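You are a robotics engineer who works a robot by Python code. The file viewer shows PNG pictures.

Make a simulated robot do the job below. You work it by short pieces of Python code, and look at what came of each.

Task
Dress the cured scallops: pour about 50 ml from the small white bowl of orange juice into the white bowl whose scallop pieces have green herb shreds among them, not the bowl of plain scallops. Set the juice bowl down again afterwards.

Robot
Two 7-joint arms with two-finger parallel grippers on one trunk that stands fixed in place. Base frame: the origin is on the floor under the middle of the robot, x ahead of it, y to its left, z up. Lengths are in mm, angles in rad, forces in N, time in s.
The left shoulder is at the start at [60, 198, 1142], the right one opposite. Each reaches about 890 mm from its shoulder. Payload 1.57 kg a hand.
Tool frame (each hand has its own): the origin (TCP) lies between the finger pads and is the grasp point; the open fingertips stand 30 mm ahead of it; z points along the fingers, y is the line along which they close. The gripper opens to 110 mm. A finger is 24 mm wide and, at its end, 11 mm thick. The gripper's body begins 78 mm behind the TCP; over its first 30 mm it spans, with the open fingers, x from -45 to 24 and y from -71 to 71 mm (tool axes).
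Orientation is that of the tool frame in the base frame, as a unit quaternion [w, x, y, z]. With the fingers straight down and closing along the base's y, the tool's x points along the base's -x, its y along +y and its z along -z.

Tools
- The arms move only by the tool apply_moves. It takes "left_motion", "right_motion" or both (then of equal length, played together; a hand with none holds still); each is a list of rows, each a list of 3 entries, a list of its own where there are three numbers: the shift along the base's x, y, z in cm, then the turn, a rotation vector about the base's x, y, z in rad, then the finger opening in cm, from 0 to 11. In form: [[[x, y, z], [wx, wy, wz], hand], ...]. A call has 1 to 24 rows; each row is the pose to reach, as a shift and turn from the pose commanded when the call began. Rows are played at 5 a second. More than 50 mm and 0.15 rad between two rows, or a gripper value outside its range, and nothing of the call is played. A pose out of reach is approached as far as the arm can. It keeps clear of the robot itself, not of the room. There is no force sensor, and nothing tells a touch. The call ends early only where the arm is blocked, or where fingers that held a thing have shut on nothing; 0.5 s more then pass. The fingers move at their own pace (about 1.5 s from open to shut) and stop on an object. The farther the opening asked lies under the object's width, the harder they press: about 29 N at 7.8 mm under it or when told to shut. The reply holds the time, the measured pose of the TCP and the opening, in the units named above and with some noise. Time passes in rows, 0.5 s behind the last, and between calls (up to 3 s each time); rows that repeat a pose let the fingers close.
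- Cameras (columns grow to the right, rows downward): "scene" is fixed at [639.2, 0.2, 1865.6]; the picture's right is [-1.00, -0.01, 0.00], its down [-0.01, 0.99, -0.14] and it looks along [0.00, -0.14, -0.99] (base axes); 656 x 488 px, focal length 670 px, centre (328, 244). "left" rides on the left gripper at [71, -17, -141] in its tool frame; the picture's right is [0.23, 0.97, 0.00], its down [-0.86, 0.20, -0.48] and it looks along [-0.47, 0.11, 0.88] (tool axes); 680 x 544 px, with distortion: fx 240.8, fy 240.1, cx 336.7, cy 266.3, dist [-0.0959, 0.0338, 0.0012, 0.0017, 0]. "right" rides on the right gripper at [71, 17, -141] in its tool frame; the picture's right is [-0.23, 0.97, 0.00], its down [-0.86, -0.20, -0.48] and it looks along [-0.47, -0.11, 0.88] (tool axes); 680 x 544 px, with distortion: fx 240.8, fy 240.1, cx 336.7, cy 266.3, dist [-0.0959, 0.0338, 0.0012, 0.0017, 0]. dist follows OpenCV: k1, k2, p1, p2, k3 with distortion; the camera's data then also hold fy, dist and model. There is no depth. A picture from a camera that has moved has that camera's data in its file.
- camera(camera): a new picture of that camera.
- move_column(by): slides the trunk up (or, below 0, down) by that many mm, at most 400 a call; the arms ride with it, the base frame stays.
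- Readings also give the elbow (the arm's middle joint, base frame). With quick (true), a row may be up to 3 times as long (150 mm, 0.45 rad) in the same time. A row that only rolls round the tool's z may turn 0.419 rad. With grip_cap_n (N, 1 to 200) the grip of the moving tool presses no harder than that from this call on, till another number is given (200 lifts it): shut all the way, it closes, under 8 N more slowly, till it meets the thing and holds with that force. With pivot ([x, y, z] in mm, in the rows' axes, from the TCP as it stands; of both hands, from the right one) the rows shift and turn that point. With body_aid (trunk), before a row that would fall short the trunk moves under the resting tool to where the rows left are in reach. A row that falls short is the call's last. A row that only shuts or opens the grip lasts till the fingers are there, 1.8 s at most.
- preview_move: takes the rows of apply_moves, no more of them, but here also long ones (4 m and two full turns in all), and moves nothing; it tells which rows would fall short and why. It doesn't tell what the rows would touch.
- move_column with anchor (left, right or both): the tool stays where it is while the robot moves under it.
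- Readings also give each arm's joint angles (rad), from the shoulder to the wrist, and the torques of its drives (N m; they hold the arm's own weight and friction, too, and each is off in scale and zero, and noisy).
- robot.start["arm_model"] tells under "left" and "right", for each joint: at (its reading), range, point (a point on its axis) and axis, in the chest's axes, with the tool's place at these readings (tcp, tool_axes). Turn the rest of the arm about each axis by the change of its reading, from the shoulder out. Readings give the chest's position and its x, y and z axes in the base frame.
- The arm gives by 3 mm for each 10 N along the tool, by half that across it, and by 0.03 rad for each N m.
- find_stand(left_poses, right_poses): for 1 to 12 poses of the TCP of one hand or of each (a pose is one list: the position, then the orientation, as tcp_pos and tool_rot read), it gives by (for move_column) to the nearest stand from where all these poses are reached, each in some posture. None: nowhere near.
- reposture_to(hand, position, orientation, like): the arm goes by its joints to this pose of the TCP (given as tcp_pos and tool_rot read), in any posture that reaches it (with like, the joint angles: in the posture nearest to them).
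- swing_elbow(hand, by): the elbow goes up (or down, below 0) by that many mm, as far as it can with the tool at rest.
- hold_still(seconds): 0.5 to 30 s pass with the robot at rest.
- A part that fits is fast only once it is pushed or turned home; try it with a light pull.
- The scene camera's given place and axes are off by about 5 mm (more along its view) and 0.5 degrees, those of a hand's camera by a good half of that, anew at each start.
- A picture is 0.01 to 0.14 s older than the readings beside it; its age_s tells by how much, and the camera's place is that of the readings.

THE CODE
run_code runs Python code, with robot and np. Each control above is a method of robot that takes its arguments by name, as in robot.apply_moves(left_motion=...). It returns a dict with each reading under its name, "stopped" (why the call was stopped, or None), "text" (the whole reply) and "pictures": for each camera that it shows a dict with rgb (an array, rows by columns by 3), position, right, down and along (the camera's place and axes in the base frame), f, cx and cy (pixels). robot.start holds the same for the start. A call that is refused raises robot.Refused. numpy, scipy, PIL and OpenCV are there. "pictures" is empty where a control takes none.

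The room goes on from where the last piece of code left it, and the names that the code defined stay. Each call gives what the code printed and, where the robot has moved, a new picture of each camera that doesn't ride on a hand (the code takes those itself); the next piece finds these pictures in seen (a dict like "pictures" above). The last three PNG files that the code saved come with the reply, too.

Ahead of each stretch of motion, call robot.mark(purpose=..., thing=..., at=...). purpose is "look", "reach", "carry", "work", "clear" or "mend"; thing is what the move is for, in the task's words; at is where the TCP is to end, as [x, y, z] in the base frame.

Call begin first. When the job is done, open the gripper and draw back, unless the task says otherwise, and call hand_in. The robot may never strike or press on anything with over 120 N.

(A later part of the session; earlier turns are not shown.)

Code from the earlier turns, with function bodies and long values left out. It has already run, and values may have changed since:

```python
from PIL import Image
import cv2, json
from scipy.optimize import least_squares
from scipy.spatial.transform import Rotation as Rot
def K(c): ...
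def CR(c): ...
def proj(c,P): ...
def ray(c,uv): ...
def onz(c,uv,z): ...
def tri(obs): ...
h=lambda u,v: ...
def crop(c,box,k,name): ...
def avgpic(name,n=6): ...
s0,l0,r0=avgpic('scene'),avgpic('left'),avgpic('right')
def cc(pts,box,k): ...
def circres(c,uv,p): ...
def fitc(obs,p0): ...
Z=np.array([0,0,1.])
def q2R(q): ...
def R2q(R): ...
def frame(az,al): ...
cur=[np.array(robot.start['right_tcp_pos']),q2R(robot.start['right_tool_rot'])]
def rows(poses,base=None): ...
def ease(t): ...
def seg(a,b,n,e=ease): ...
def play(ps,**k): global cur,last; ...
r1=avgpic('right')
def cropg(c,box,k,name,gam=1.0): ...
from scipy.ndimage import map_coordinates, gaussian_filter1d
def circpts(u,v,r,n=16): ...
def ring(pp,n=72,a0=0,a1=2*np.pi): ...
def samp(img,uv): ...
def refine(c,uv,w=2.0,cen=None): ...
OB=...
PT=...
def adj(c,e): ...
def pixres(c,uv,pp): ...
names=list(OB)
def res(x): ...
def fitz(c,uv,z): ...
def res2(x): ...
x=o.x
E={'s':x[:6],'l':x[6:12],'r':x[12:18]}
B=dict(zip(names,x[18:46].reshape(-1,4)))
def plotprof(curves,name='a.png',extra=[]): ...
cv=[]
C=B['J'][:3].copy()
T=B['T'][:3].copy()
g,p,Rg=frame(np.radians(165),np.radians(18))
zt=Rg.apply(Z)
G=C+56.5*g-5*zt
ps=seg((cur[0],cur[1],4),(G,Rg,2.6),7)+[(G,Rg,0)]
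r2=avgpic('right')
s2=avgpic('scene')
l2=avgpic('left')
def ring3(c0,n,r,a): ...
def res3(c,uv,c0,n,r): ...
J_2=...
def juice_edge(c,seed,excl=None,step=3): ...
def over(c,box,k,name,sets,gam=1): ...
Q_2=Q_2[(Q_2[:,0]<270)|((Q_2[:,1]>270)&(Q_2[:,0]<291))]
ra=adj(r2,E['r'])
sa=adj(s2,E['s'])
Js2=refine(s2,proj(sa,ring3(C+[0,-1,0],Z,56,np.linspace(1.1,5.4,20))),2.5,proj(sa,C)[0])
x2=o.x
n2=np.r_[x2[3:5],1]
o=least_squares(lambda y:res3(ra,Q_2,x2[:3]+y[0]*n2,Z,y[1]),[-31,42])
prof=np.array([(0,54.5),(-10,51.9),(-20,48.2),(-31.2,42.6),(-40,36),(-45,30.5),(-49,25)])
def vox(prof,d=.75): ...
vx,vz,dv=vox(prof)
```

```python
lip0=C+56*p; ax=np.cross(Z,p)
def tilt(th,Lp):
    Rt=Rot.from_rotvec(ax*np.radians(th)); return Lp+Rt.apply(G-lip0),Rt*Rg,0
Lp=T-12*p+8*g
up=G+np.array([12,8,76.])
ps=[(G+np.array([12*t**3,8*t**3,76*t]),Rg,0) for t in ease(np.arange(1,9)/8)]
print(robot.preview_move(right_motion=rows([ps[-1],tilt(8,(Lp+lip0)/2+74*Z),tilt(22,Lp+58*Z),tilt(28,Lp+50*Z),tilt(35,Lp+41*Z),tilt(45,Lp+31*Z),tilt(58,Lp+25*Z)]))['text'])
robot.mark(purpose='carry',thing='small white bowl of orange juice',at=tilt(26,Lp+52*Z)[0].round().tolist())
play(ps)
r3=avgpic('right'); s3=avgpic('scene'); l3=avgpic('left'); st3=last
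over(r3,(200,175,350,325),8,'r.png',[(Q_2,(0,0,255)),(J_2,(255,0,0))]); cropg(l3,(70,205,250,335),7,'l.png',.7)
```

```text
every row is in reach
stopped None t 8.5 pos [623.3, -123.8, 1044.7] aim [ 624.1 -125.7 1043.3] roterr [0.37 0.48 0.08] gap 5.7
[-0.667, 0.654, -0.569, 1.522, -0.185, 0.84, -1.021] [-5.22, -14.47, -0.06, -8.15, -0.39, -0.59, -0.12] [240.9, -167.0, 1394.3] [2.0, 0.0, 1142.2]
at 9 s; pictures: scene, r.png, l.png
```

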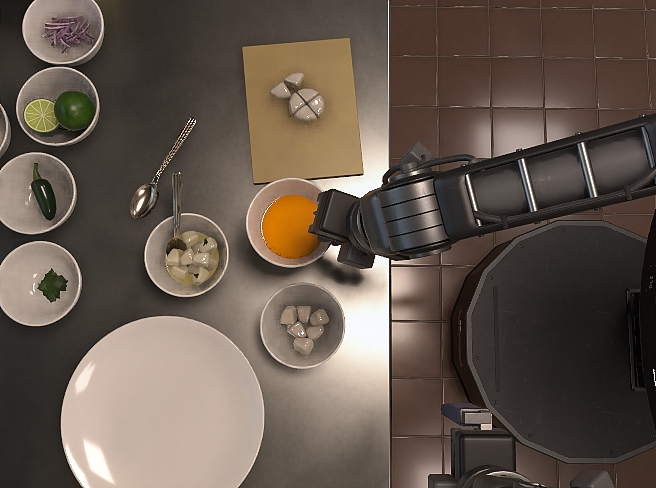

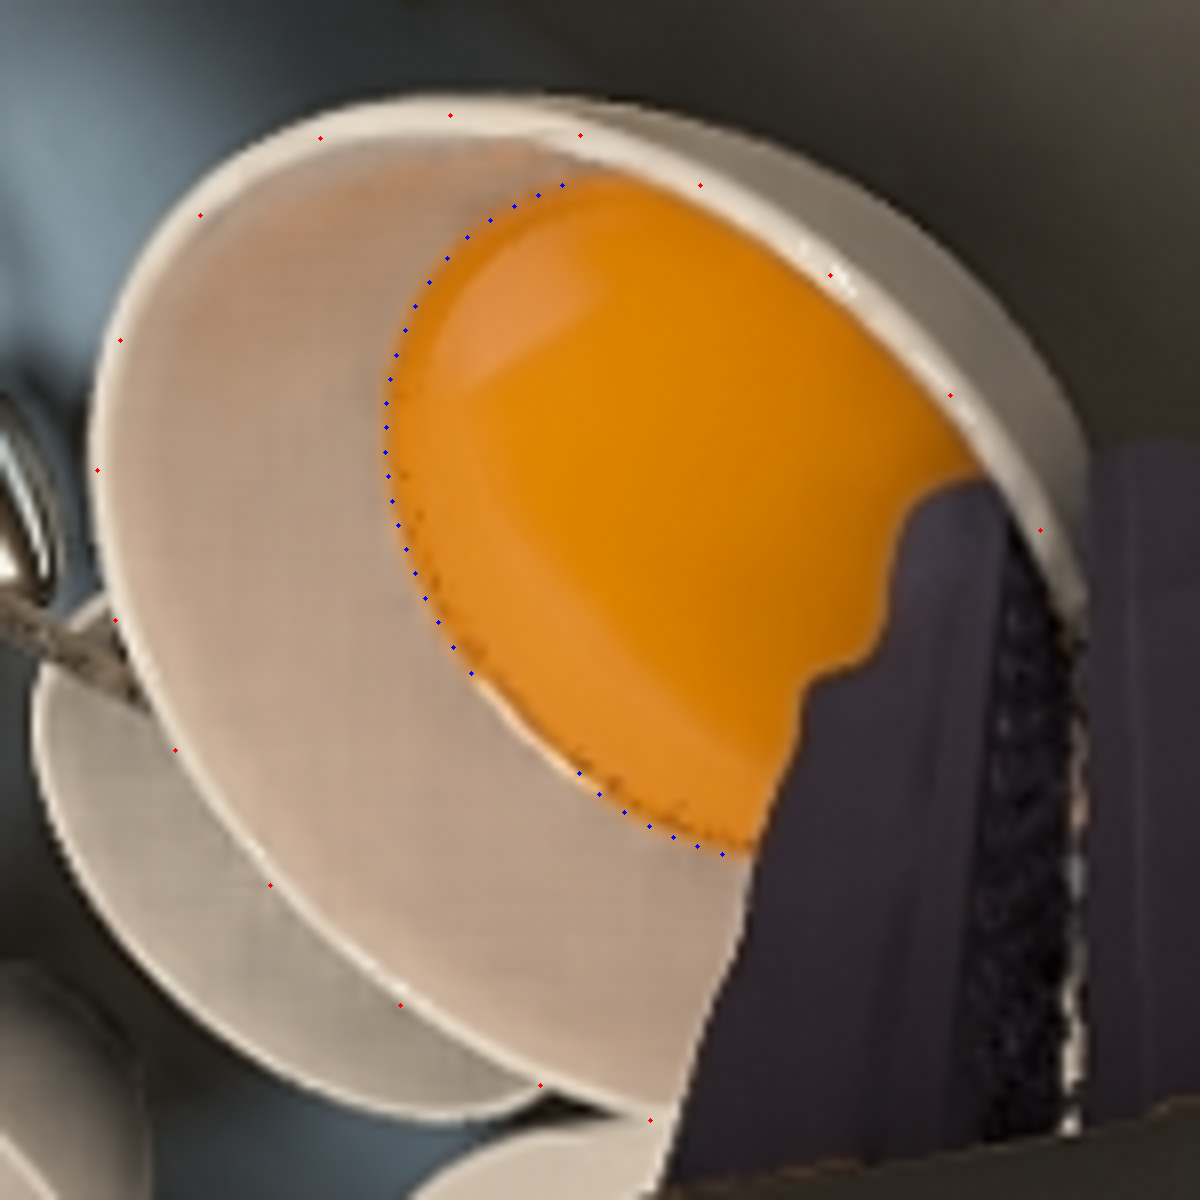

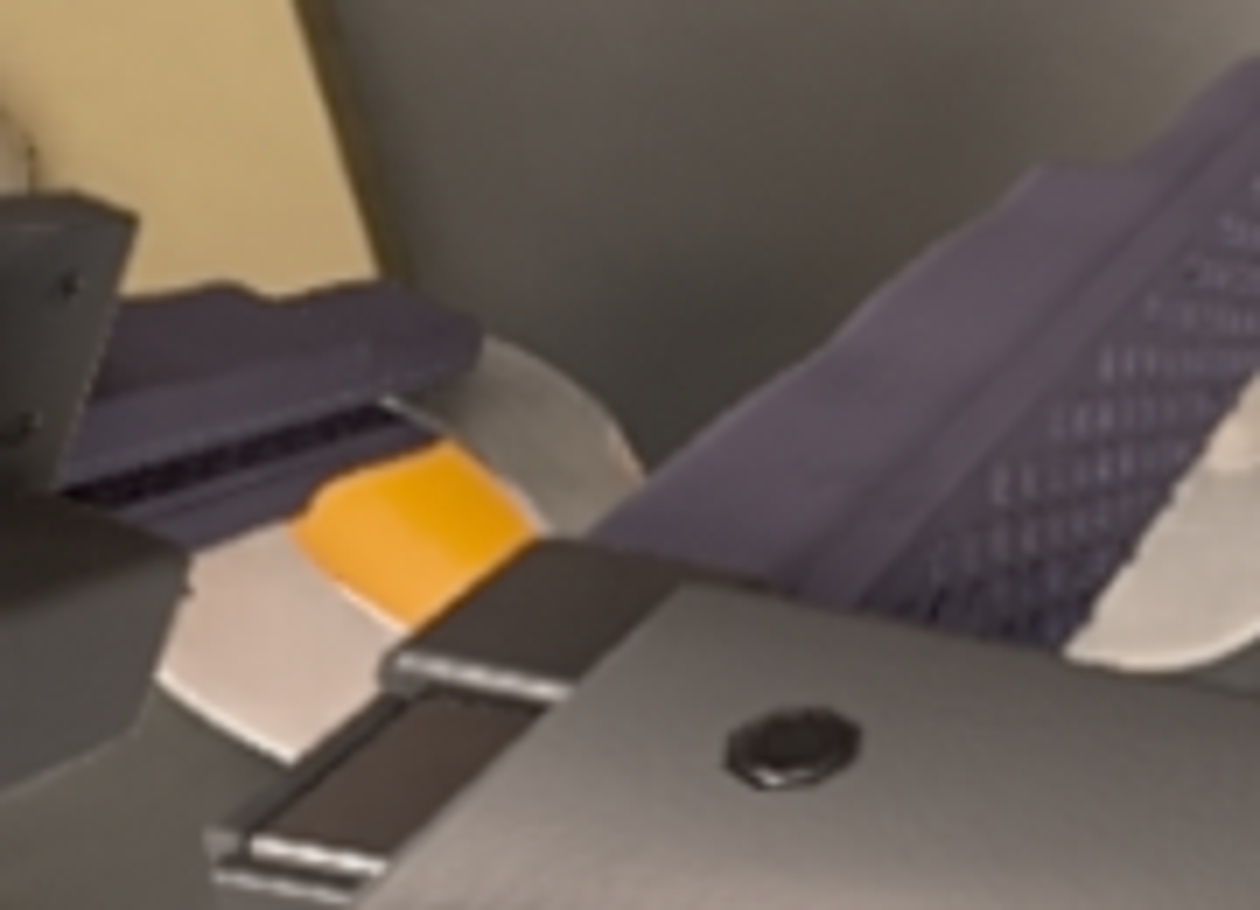

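```python
outer=np.array([(0,58),(-10,55.5),(-20,52),(-30,47),(-40,40.5),(-45,36),(-50,31),(-57,29),(-57,15),(-57,0)])
oo=np.c_[np.interp(np.linspace(0,9,37),range(10),outer[:,0]),np.interp(np.linspace(0,9,37),range(10),outer[:,1])]
Bw=np.concatenate([ring([C[0],C[1],C[2]+z,r_],72) for z,r_ in oo]); Bt=Rg.inv().apply(Bw-G)
from scipy.spatial import cKDTree
obst=np.concatenate([ring(B['T'],180),ring(B['P'],180),np.linspace([836,-125,940],[834,-214,999],50)]); tree=cKDTree(obst)
def clear(ps): return [round(float(tree.query(P+R.apply(Bt))[0].min())) for P,R,_ in ps]
La=lip0+[12,8,76]; Lb=Lp+53*Z
ps=[]
for u in ease(np.arange(1,18)/17):
    Lq=La+(Lb-La)*u; Lq[2]=La[2]+(Lb[2]-La[2])*u**2.5; ps.append(tilt(26*u**1.6,Lq))
print(clear(ps)); pv=robot.preview_move(right_motion=rows(ps)); print(pv['text'])
if pv['text'].startswith('every') and min(clear(ps))>10:
    play(ps)
    r4=avgpic('right'); s4=avgpic('scene'); st4=last
    crop(r4,(0,0,680,544),2,'l.png')
    over(r4,(200,175,350,325),8,'r.png',[(Q_2,(0,0,255)),(J_2,(255,0,0))]); cropg(s4,(110,190,260,370),7,'a.png')
```

```text
[46, 44, 41, 38, 34, 26, 22, 21, 20, 19, 19, 18, 17, 16, 14, 14, 15]
every row is in reach
stopped None t 12.3 pos [774.6, -34.5, 1045.6] aim [ 775.4  -32.7 1044.3] roterr [0.23 0.3  0.27] gap 5.7
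[-0.279, 1.101, -0.251, 0.686, 0.188, 0.96, -1.18] [-7.55, -22.32, 1.43, -8.77, 0.4, -0.94, -0.17] [340.9, -169.5, 1268.9] [2.7, -1.2, 1142.6]
at 13 s; pictures: scene, l.png, r.png, a.png
```

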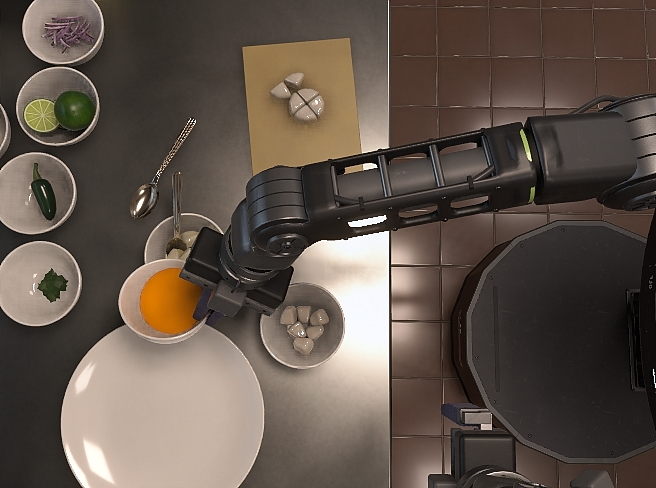

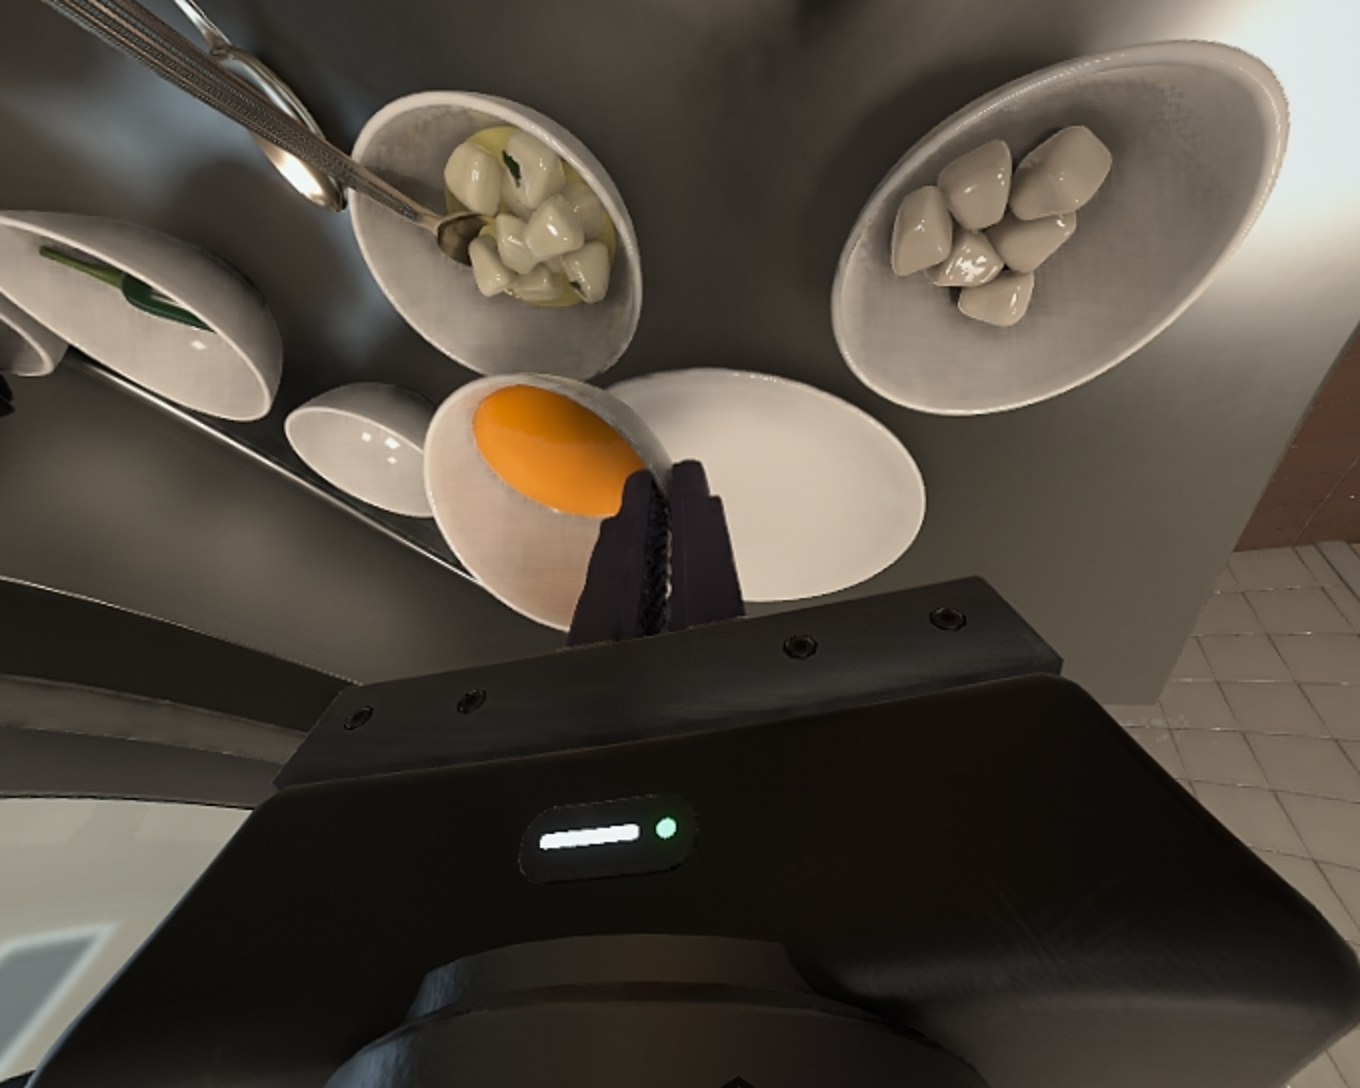

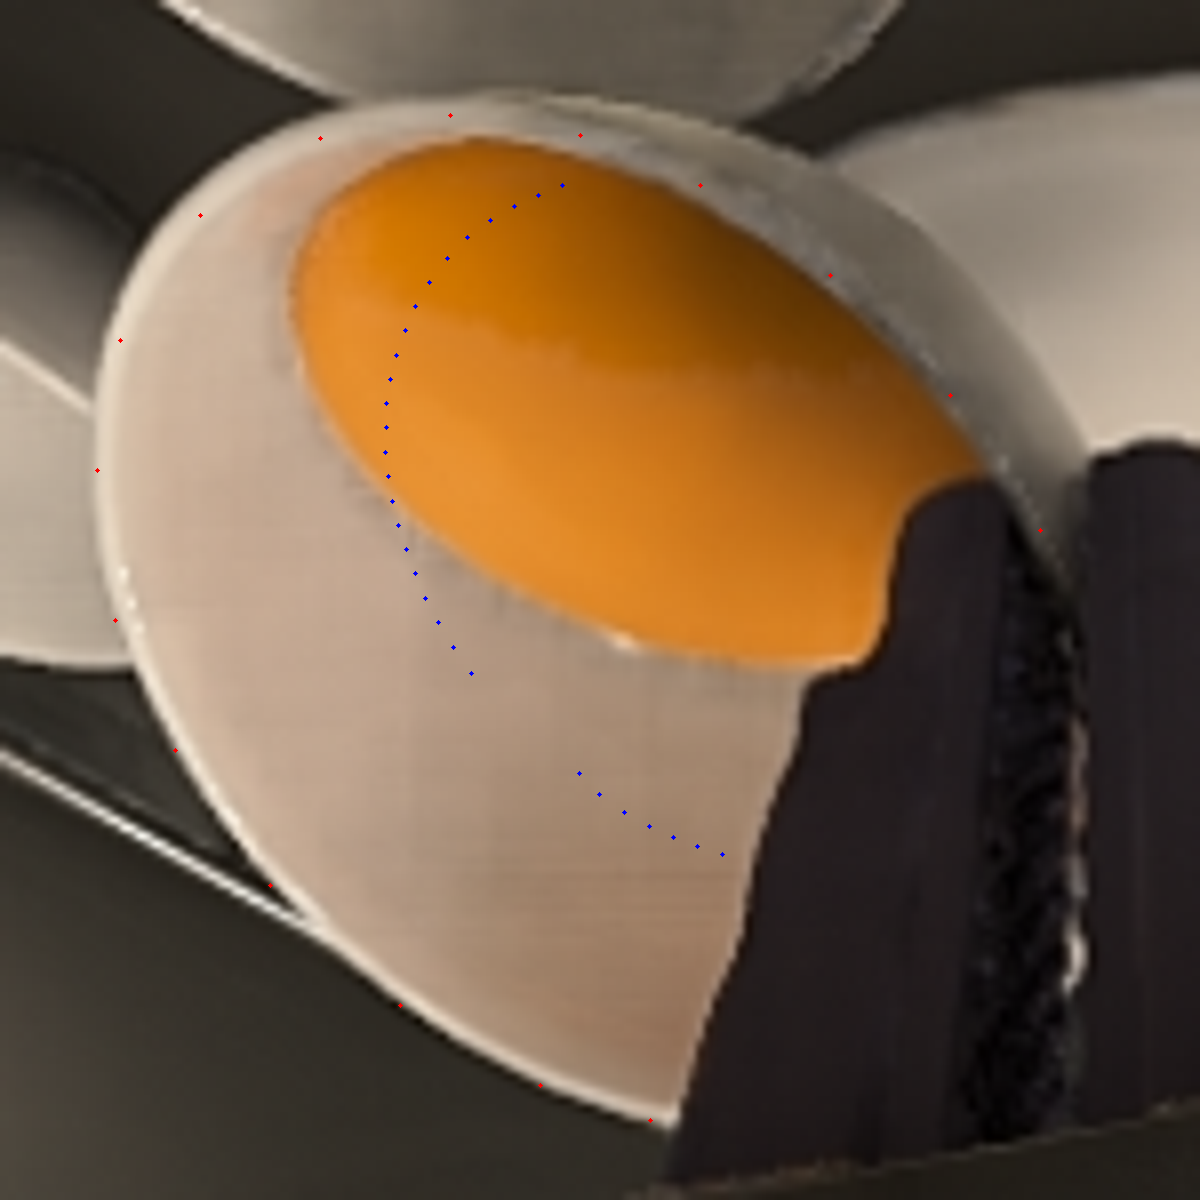

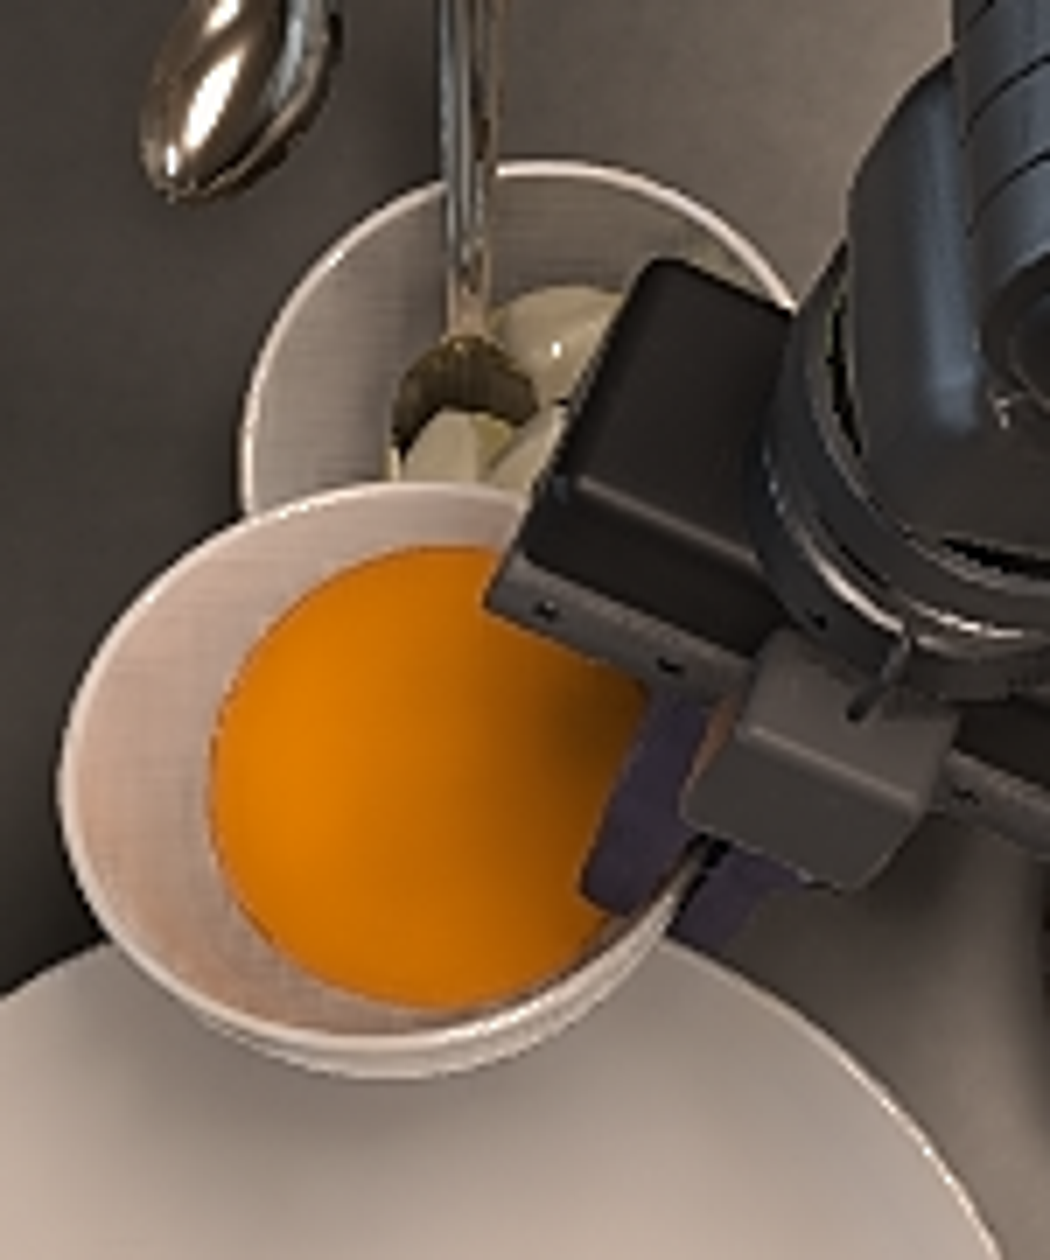

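```python
cropg(r4,(165,35,335,200),7,'l.png'); cropg(r4,(405,10,655,220),5,'r.png')
ra=adj(r4,E['r']); sa=adj(s4,E['s'])
Qs4=juice_edge(s4,(165,300),step=2); Qr4=juice_edge(r4,(270,230),step=2)
over(s4,(110,245,220,355),10,'a.png',[(Qs4,(0,0,255))])
```

```text
at 13 s; pictures: l.png, r.png, a.png
```

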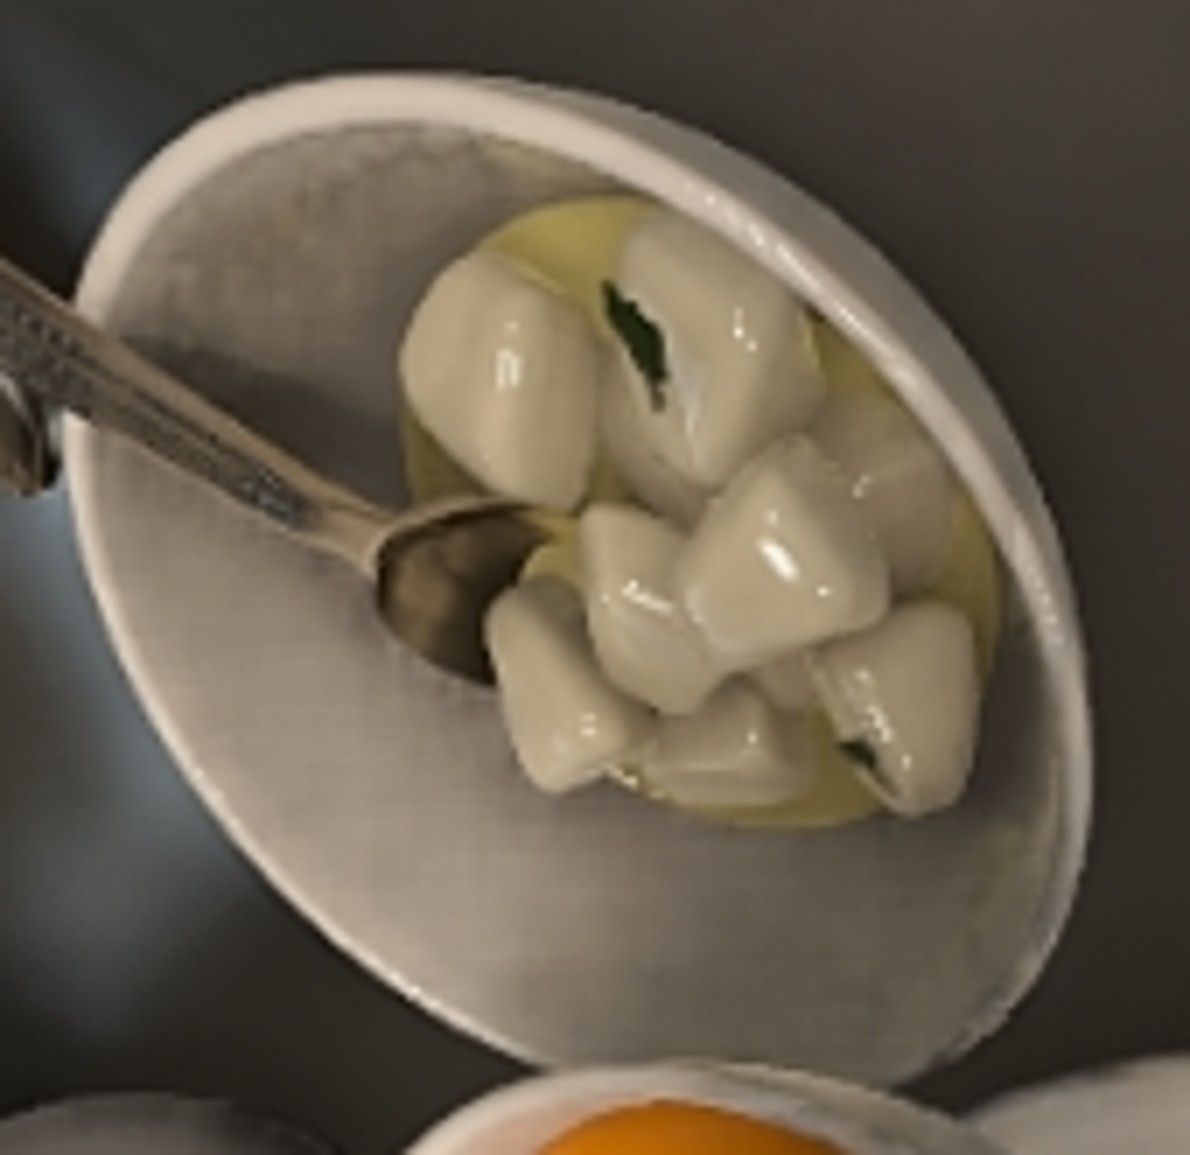

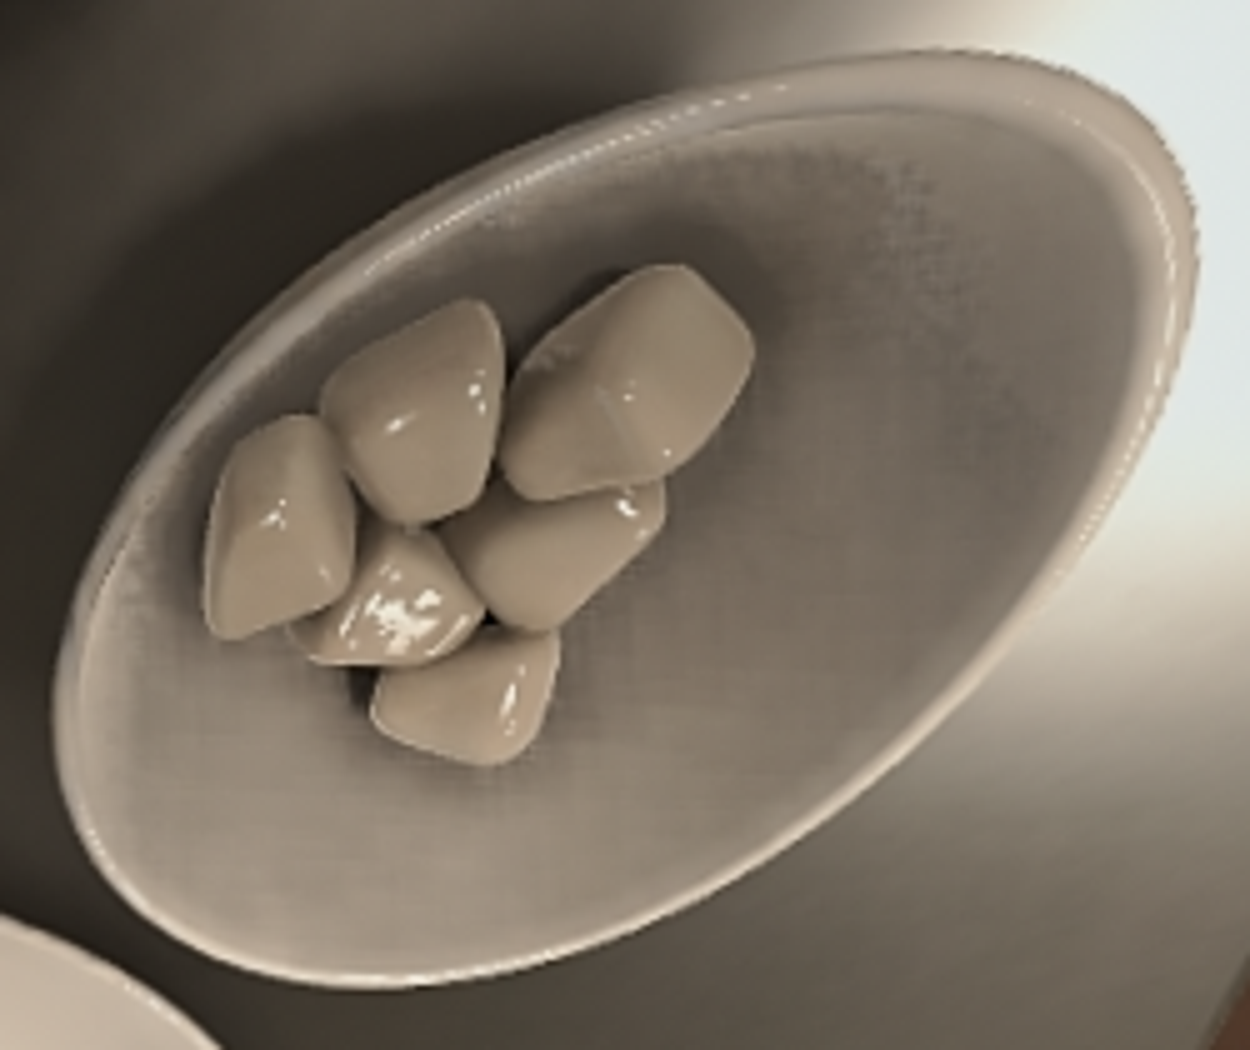

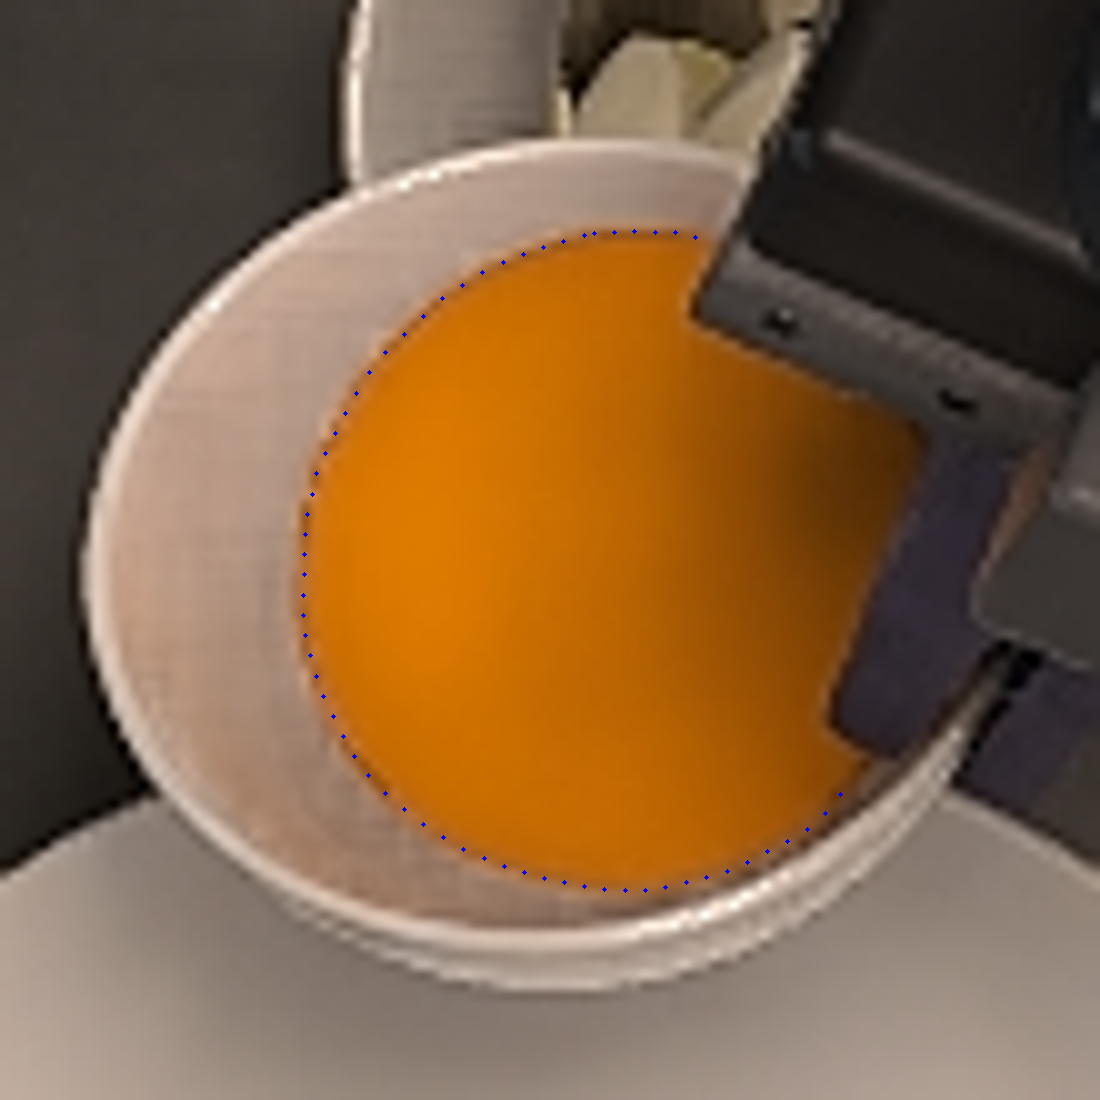

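```python
from scipy.interpolate import PchipInterpolator, CubicSpline
T_4=cc([(72,480),(100,285),(170,185),(280,115),(400,97),(520,120),(640,168),(760,240),(880,360),(990,510),(1060,650),(1082,780),(1050,900),(990,1010),(500,1055),(400,992),(280,868),(170,710),(105,585)],(165,35),7)
P_4=cc([(68,720),(100,575),(190,425),(330,305),(500,200),(680,125),(900,80),(1060,100),(1165,230),(1150,400),(1075,555),(950,710),(780,850),(560,955),(380,980),(220,955),(110,865)],(405,10),5)
Jr4=cc([(106,470),(127,340),(205,213),(322,136),(450,112),(580,133),(700,183),(830,272),(950,392),(1040,528),(126,620),(185,750),(278,880),(405,998),(543,1078),(655,1113)],(200,175),8)
Jr3=cc([(99,470),(121,340),(200,213),(320,136),(450,114),(580,134),(700,184),(830,274),(950,394),(1040,530),(118,620),(178,748),(273,882),(402,1002),(542,1082),(650,1117)],(200,175),8)
Js4=cc([(93,570),(125,430),(210,297),(330,208),(470,162),(600,147),(720,158),(125,730),(210,835),(340,908),(500,940),(660,925),(800,870),(920,770)],(110,245),10)
Js4=refine(s4,Js4,1.,np.array([166,299.]))
c3=C+[12,9,76]; Js3=refine(s3,proj(adj(s3,E['s']),ring3(c3,Z,56,np.linspace(1.3,5.4,20))),3,proj(adj(s3,E['s']),c3)[0])
Qs3=juice_edge(s3,(285,225),step=3); Qs3=Qs3[Qs3[:,0]<303]; Qr3=juice_edge(r3,(280,235)); Qr3=Qr3[(Qr3[:,0]<270)|((Qr3[:,1]>270)&(Qr3[:,0]<291))]
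Qr4=juice_edge(r4,(270,230),step=2); Qr4=Qr4[(Qr4[:,0]<256)|((Qr4[:,1]>240)&(Qr4[:,0]<297))]
OB['T']=OB['T'][:2]+[('r',r4,T_4)]; OB['P']=OB['P'][:3]+[('r',r4,P_4)]
Q_s0=juice_edge(s0,(302,230),step=5); OB['Q'][0]=('s',s0,Q_s0)
views=[r0,r1,r3,r4]
# inner profile in polar form about the rim centre: rho(psi), psi from the rim plane downward
kn=np.radians([0,12,24,36,48,60,75,90])
def rho(k,psi): return CubicSpline(kn,k)(psi)
k0=np.array([54.4,52.6,52.3,52.8,53.7,54,51,49.5])
def rz(c,uv,zl,pose):
    X=onz(c,uv,zl)-pose[:3]; n=np.r_[pose[3:5],1]; n/=np.linalg.norm(n); z=X@n; return np.linalg.norm(X-z[:,None]*n,axis=1),z
def unpack(x):
    d={}; i=0
    for k,n in [('E',18),('B',28),('P',6),('V',24),('h3',6),('h4',6),('k',8)]: d[k]=x[i:i+n]; i+=n
    return d
def resF(x):
    d=unpack(x); Ee=dict(zip('slr',d['E'].reshape(3,6))); V=d['V'].reshape(4,6); Bx=d['B'].reshape(-1,4); o=[]; cache={}
    def A(k,c):
        if id(c) not in cache:
            e=Ee[k].copy()
            for v,ve in zip(views,V):
                if v is c: e+=ve
            cache[id(c)]=adj(c,e)
        return cache[id(c)]
    for n,pp in zip(names,Bx):
        for k,c,uv in OB[n]: o.append(pixres(A(k,c),uv,pp)/(.8 if c is r4 else .4))
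    for ob,P in zip(PT,d['P'].reshape(-1,3)):
        for k,c,uv in ob: o.append((proj(A(k,c),P)[0]-uv)/.7)
    for hp,obs in [(d['h3'],[('s',s3,Js3,Qs3),('r',r3,Jr3,Qr3)]),(d['h4'],[('s',s4,Js4,Qs4),('r',r4,Jr4,Qr4)])]:
        for k,c,J,Q in obs:
            o.append(res3(A(k,c),J,hp[:3],np.r_[hp[3:5],1],Bx[0,3])/.35)
            r_,z_=rz(A(k,c),Q,hp[5],hp); o.append((np.hypot(r_,z_)-rho(d['k'],np.arctan2(-z_,r_)))/.6)
    zq=Bx[-1,2]-Bx[0,2]
    o+=[Ee['s']/[4,4,7,.007,.007,.007],Ee['l']/[2,2,3,.004,.004,.004],Ee['r']/[2,2,3,.004,.004,.004],(Bx[0,:2]-Bx[-1,:2])/.1,(Bx[1:6,2]-Bx[0,2])/.3,(Bx[1:6,3]-Bx[0,3])/.2,(V/[.7,.7,.7,.003,.003,.003]).ravel(),(d['k']-k0)/[.5,5,5,5,5,5,5,5],np.diff(d['k'],2)/3,[(np.hypot(Bx[-1,3],zq)-rho(d['k'],np.arctan2(-zq,Bx[-1,3])))/.2,(d['h3'][5]-d['h3'][2]-zq)/.2]]
    return np.concatenate(o)
Rt=Rot.from_rotvec(ax*np.radians(26)); n4=Rt.apply(Z); c4=Lb+Rt.apply(C-lip0)
x0=np.r_[x[:52],np.zeros(24),c3,0,0,c3[2]-31,c4,n4[:2]/n4[2],Lb[2]-4,k0]
oF=least_squares(resF,x0,loss='soft_l1',x_scale='jac',max_nfev=40); d=unpack(oF.x); sdd=unpack(np.sqrt(np.diag(np.linalg.inv(oF.jac.T@oF.jac))))
print(np.std(oF.fun)); 
for k in d: print(k,d[k].round(3)); 
print(sdd['k'].round(2),sdd['h4'].round(3))
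E2=dict(zip('slr',d['E'].reshape(3,6))); V=d['V'].reshape(4,6); B2=dict(zip(names,d['B'].reshape(-1,4)))
psi=np.linspace(0,np.pi/2,91); rr=rho(d['k'],psi); prof=np.c_[-rr*np.sin(psi),rr*np.cos(psi)]
ex=[(*rz(adj(s4,E2['s']),Qs4,d['h4'][5],d['h4']),(255,0,0)),(*rz(adj(r4,E2['r']+V[3]),Qr4,d['h4'][5],d['h4']),(0,0,255))]
plotprof([(a,b,(200,200,160)) for a,b,_ in cv]+[(prof[:,1],prof[:,0],(0,0,0))],extra=ex)
def voxk(k,dd=.75):
    xs=np.arange(-57,57,dd)+dd/2; zs=-np.arange(-1.5,60,dd)-dd/2; X,Y,Zz=np.meshgrid(xs,xs,zs,indexing='ij'); Zz=Zz+np.random.default_rng(0).uniform(-dd/2,dd/2,X.shape[:2])[...,None]; r_=np.hypot(X,Y)
    m=np.hypot(r_,Zz)<rho(k,np.arctan2(-Zz,r_)); return X[m],Zz[m],dd**3/1000
vx,vz,dv=voxk(d['k'])
def vol(hp):
    t=np.arctan(np.hypot(*hp[3:5])); return round(np.degrees(t),1),round(((vz*np.cos(t)-vx*np.sin(t))<hp[5]-hp[2]).sum()*dv,1)
print(vol(d['h3']),vol(d['h4']))
for th in range(26,62,2):
    t=np.radians(th); print(th,round(((vz*np.cos(t)-(vx-54.5)*np.sin(t))<0).sum()*dv,1),round(((vz*np.cos(t)-(vx-56.1)*np.sin(t))<1.7).sum()*dv,1),end='; ')
```

```text
0.5854422037996558
E [-0.481  2.855 -6.654 -0.003 -0.01   0.003  0.508  1.207  0.355 -0.001 -0.003  0.001  1.148 -1.514 -2.507 -0.001  0.002  0.001]
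B [ 668.835 -147.953  962.636   56.226  664.475  -13.2    962.712   56.173  824.489 -107.212  962.536   56.186 1023.567  -66.043  962.793   56.319 1038.393
 -190.759  962.682   56.202 1013.76  -315.854  962.609   56.254  668.881 -147.953  931.01    42.42 ]
P [ 580.655 -235.183  913.539  740.671 -218.822  915.727]
V [ 0.061  0.039  0.041  0.001 -0.     0.    -0.046  0.231  0.981  0.001  0.    -0.001 -0.136 -0.401 -0.59  -0.002  0.001 -0.     0.256 -0.059 -0.285 -0.001
 -0.     0.001]
h3 [ 678.708 -140.932 1037.371    0.012   -0.025 1005.522]
h4 [ 831.618  -43.655 1038.277   -0.109   -0.5   1005.13 ]
k [54.385 52.632 52.252 52.8   53.916 54.798 53.316 51.222]
[0.49 0.3  0.34 0.31 0.35 0.35 1.2  3.55] [2.051 1.504 2.124 0.006 0.006 2.21 ]
(np.float64(1.6), np.float64(70.8)) (np.float64(27.1), np.float64(60.8))
26 119.5 126.7; 28 107.6 114.2; 30 96.2 102.3; 32 85.5 91.0; 34 75.4 80.4; 36 66.0 70.5; 38 57.4 61.4; 40 49.6 53.1; 42 42.5 45.5; 44 36.1 38.8; 46 30.4 32.7; 48 25.3 27.3; 50 20.7 22.4; 52 16.6 18.1; 54 13.1 14.3; 56 10.1 11.0; 58 7.5 8.3; 60 5.3 5.9;
at 13 s; pictures: a.png
```

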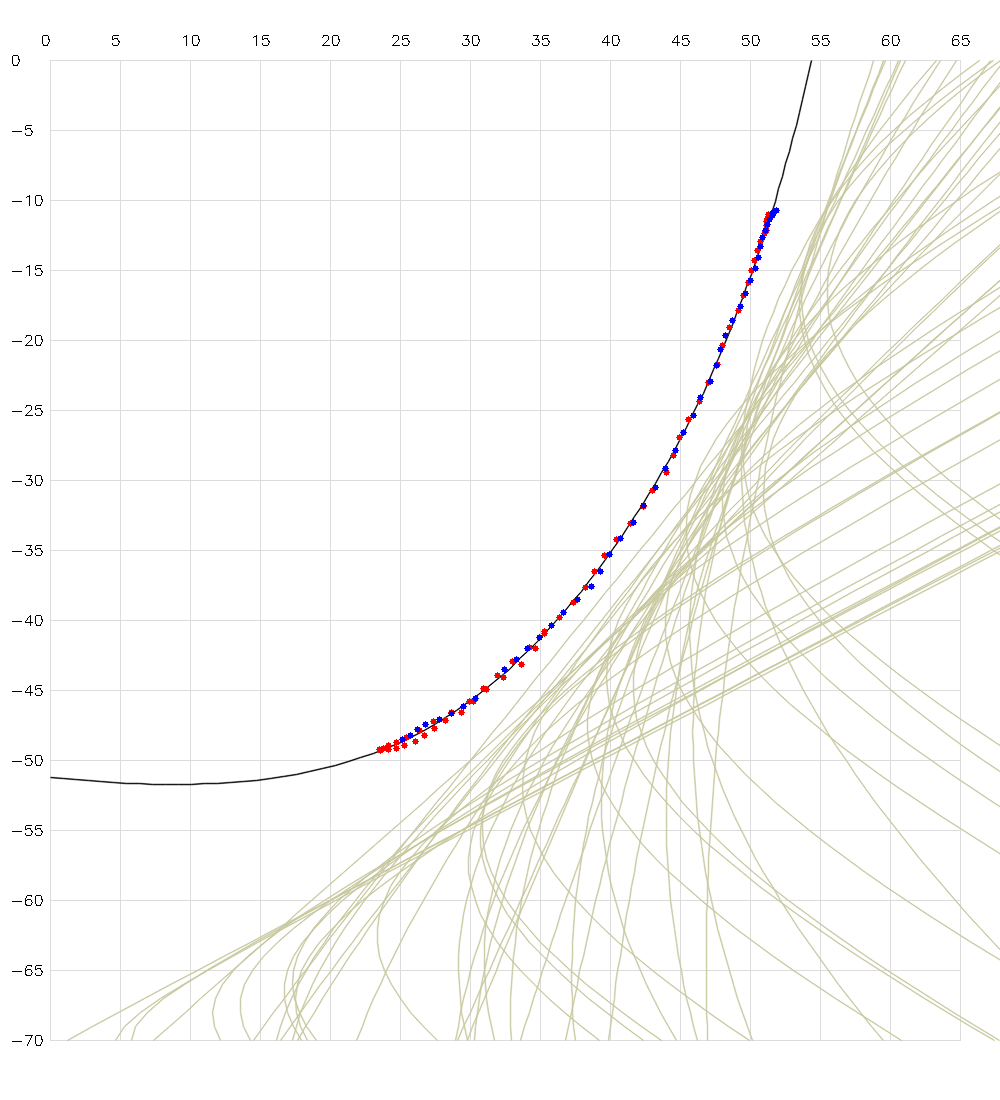

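```python
gx,gy,gz=np.meshgrid(np.linspace(-45,30,9),np.linspace(-75,75,15),np.linspace(-160,-78,9)); body=np.c_[gx.ravel(),gy.ravel(),gz.ravel()]
gx,gy,gz=np.meshgrid(*[np.linspace(-30,30,5)]*3); body=np.r_[body,np.c_[gx.ravel(),gy.ravel(),gz.ravel()]+[71,17,-141]]
def clearb(ps): return [round(float(tree.query(P+R.apply(body))[0].min())) for P,R,_ in ps]
def pourpose(th):
    hh=PchipInterpolator([26,35,45,53,60],[53,45,37,32,30])(th); fw=PchipInterpolator([26,36,45,60],[0,12,14,14])(th)
    return tilt(th,Lp+fw*p+hh*Z)
chk=[pourpose(t) for t in [30,35,40,45,50,55,58]]
print(clear(chk),clearb(chk)); pv=robot.preview_move(right_motion=rows(chk)); print(pv['text'])
ths=PchipInterpolator([0,1,7,20,24],[26,26.6,34,42.6,44])(np.arange(1,25))
if pv['text'].startswith('every') and min(clear(chk))>10 and min(clearb(chk))>20:
    robot.mark(purpose='work',thing='pour orange juice into the white bowl of scallops with green herb shreds',at=pourpose(52)[0].round().tolist())
    play([pourpose(t) for t in ths])
    r5=avgpic('right',1); s5=avgpic('scene',1); st5=last
    crop(r5,(100,60,420,340),4,'r.png'); cropg(s5,(110,190,260,370),6,'a.png')
```

```text
[14, 14, 15, 16, 18, 21, 24] [111, 106, 101, 96, 92, 89, 87]
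every row is in reach
stopped None t 18.2 pos [768.1, -58.0, 1042.7] aim [ 768.9  -57.1 1042.5] roterr [ 0.24 -0.05  0.14] gap 5.6
[-0.04, 0.927, 0.014, 1.03, 0.417, 0.705, -1.485] [-7.28, -21.15, 3.99, -8.43, 0.63, -0.48, -0.1] [328.4, -239.5, 1294.4] [2.5, -1.5, 1142.6]
at 20 s; pictures: scene, r.png, a.png
```

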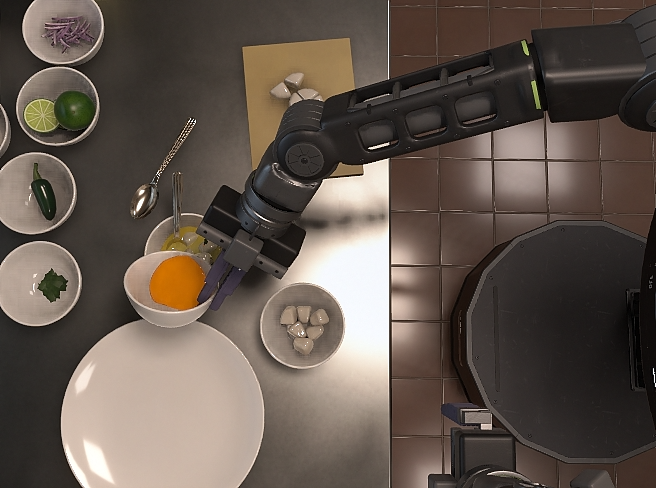

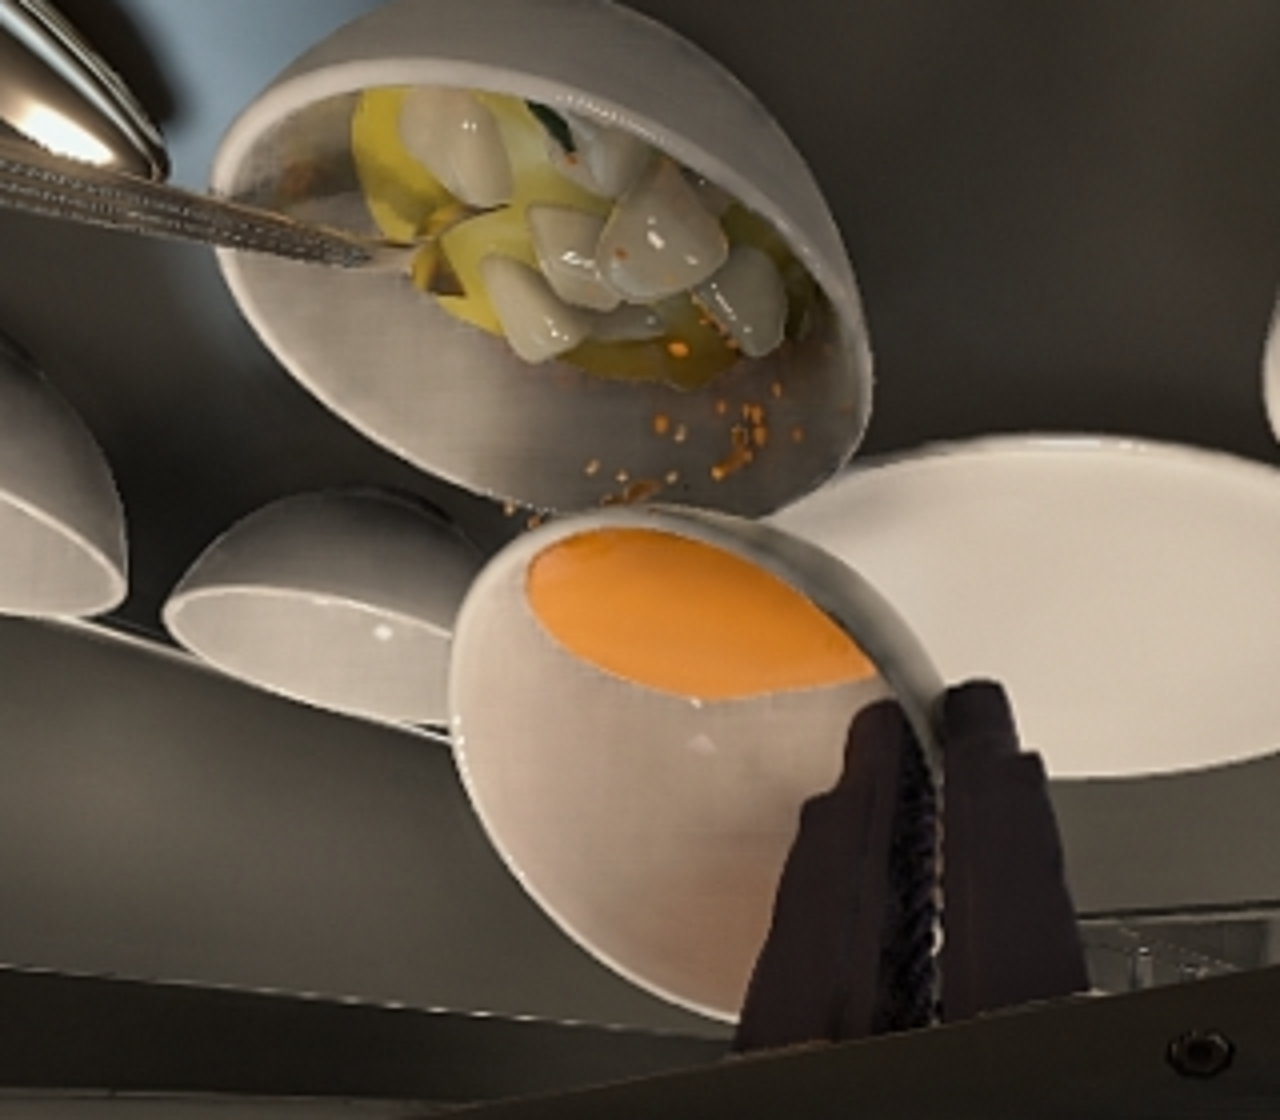

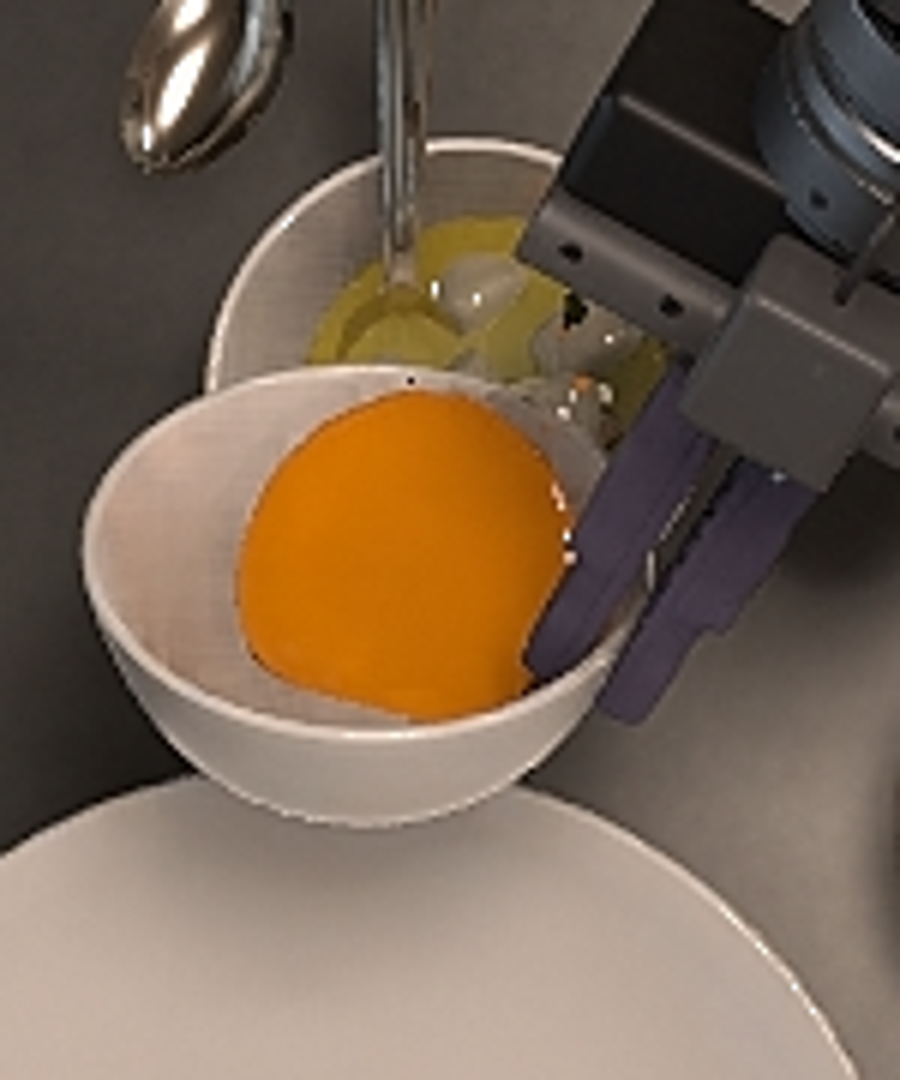

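```python
r5=avgpic('right'); s5=avgpic('scene')
Qs5=juice_edge(s5,(178,282),step=2); Qr5=juice_edge(r5,(270,212),step=2)
over(r5,(140,65,340,255),6,'r.png',[(Qr5,(0,0,255)),(Jr4,(255,0,0))],.75); over(s5,(110,205,230,335),9,'a.png',[(Qs5,(0,0,255))])
over(r5,(200,175,350,325),8,'l.png',[(Qr5,(0,0,255)),(Jr4,(255,0,0))])
```

```text
at 30 s; pictures: r.png, a.png, l.png
```

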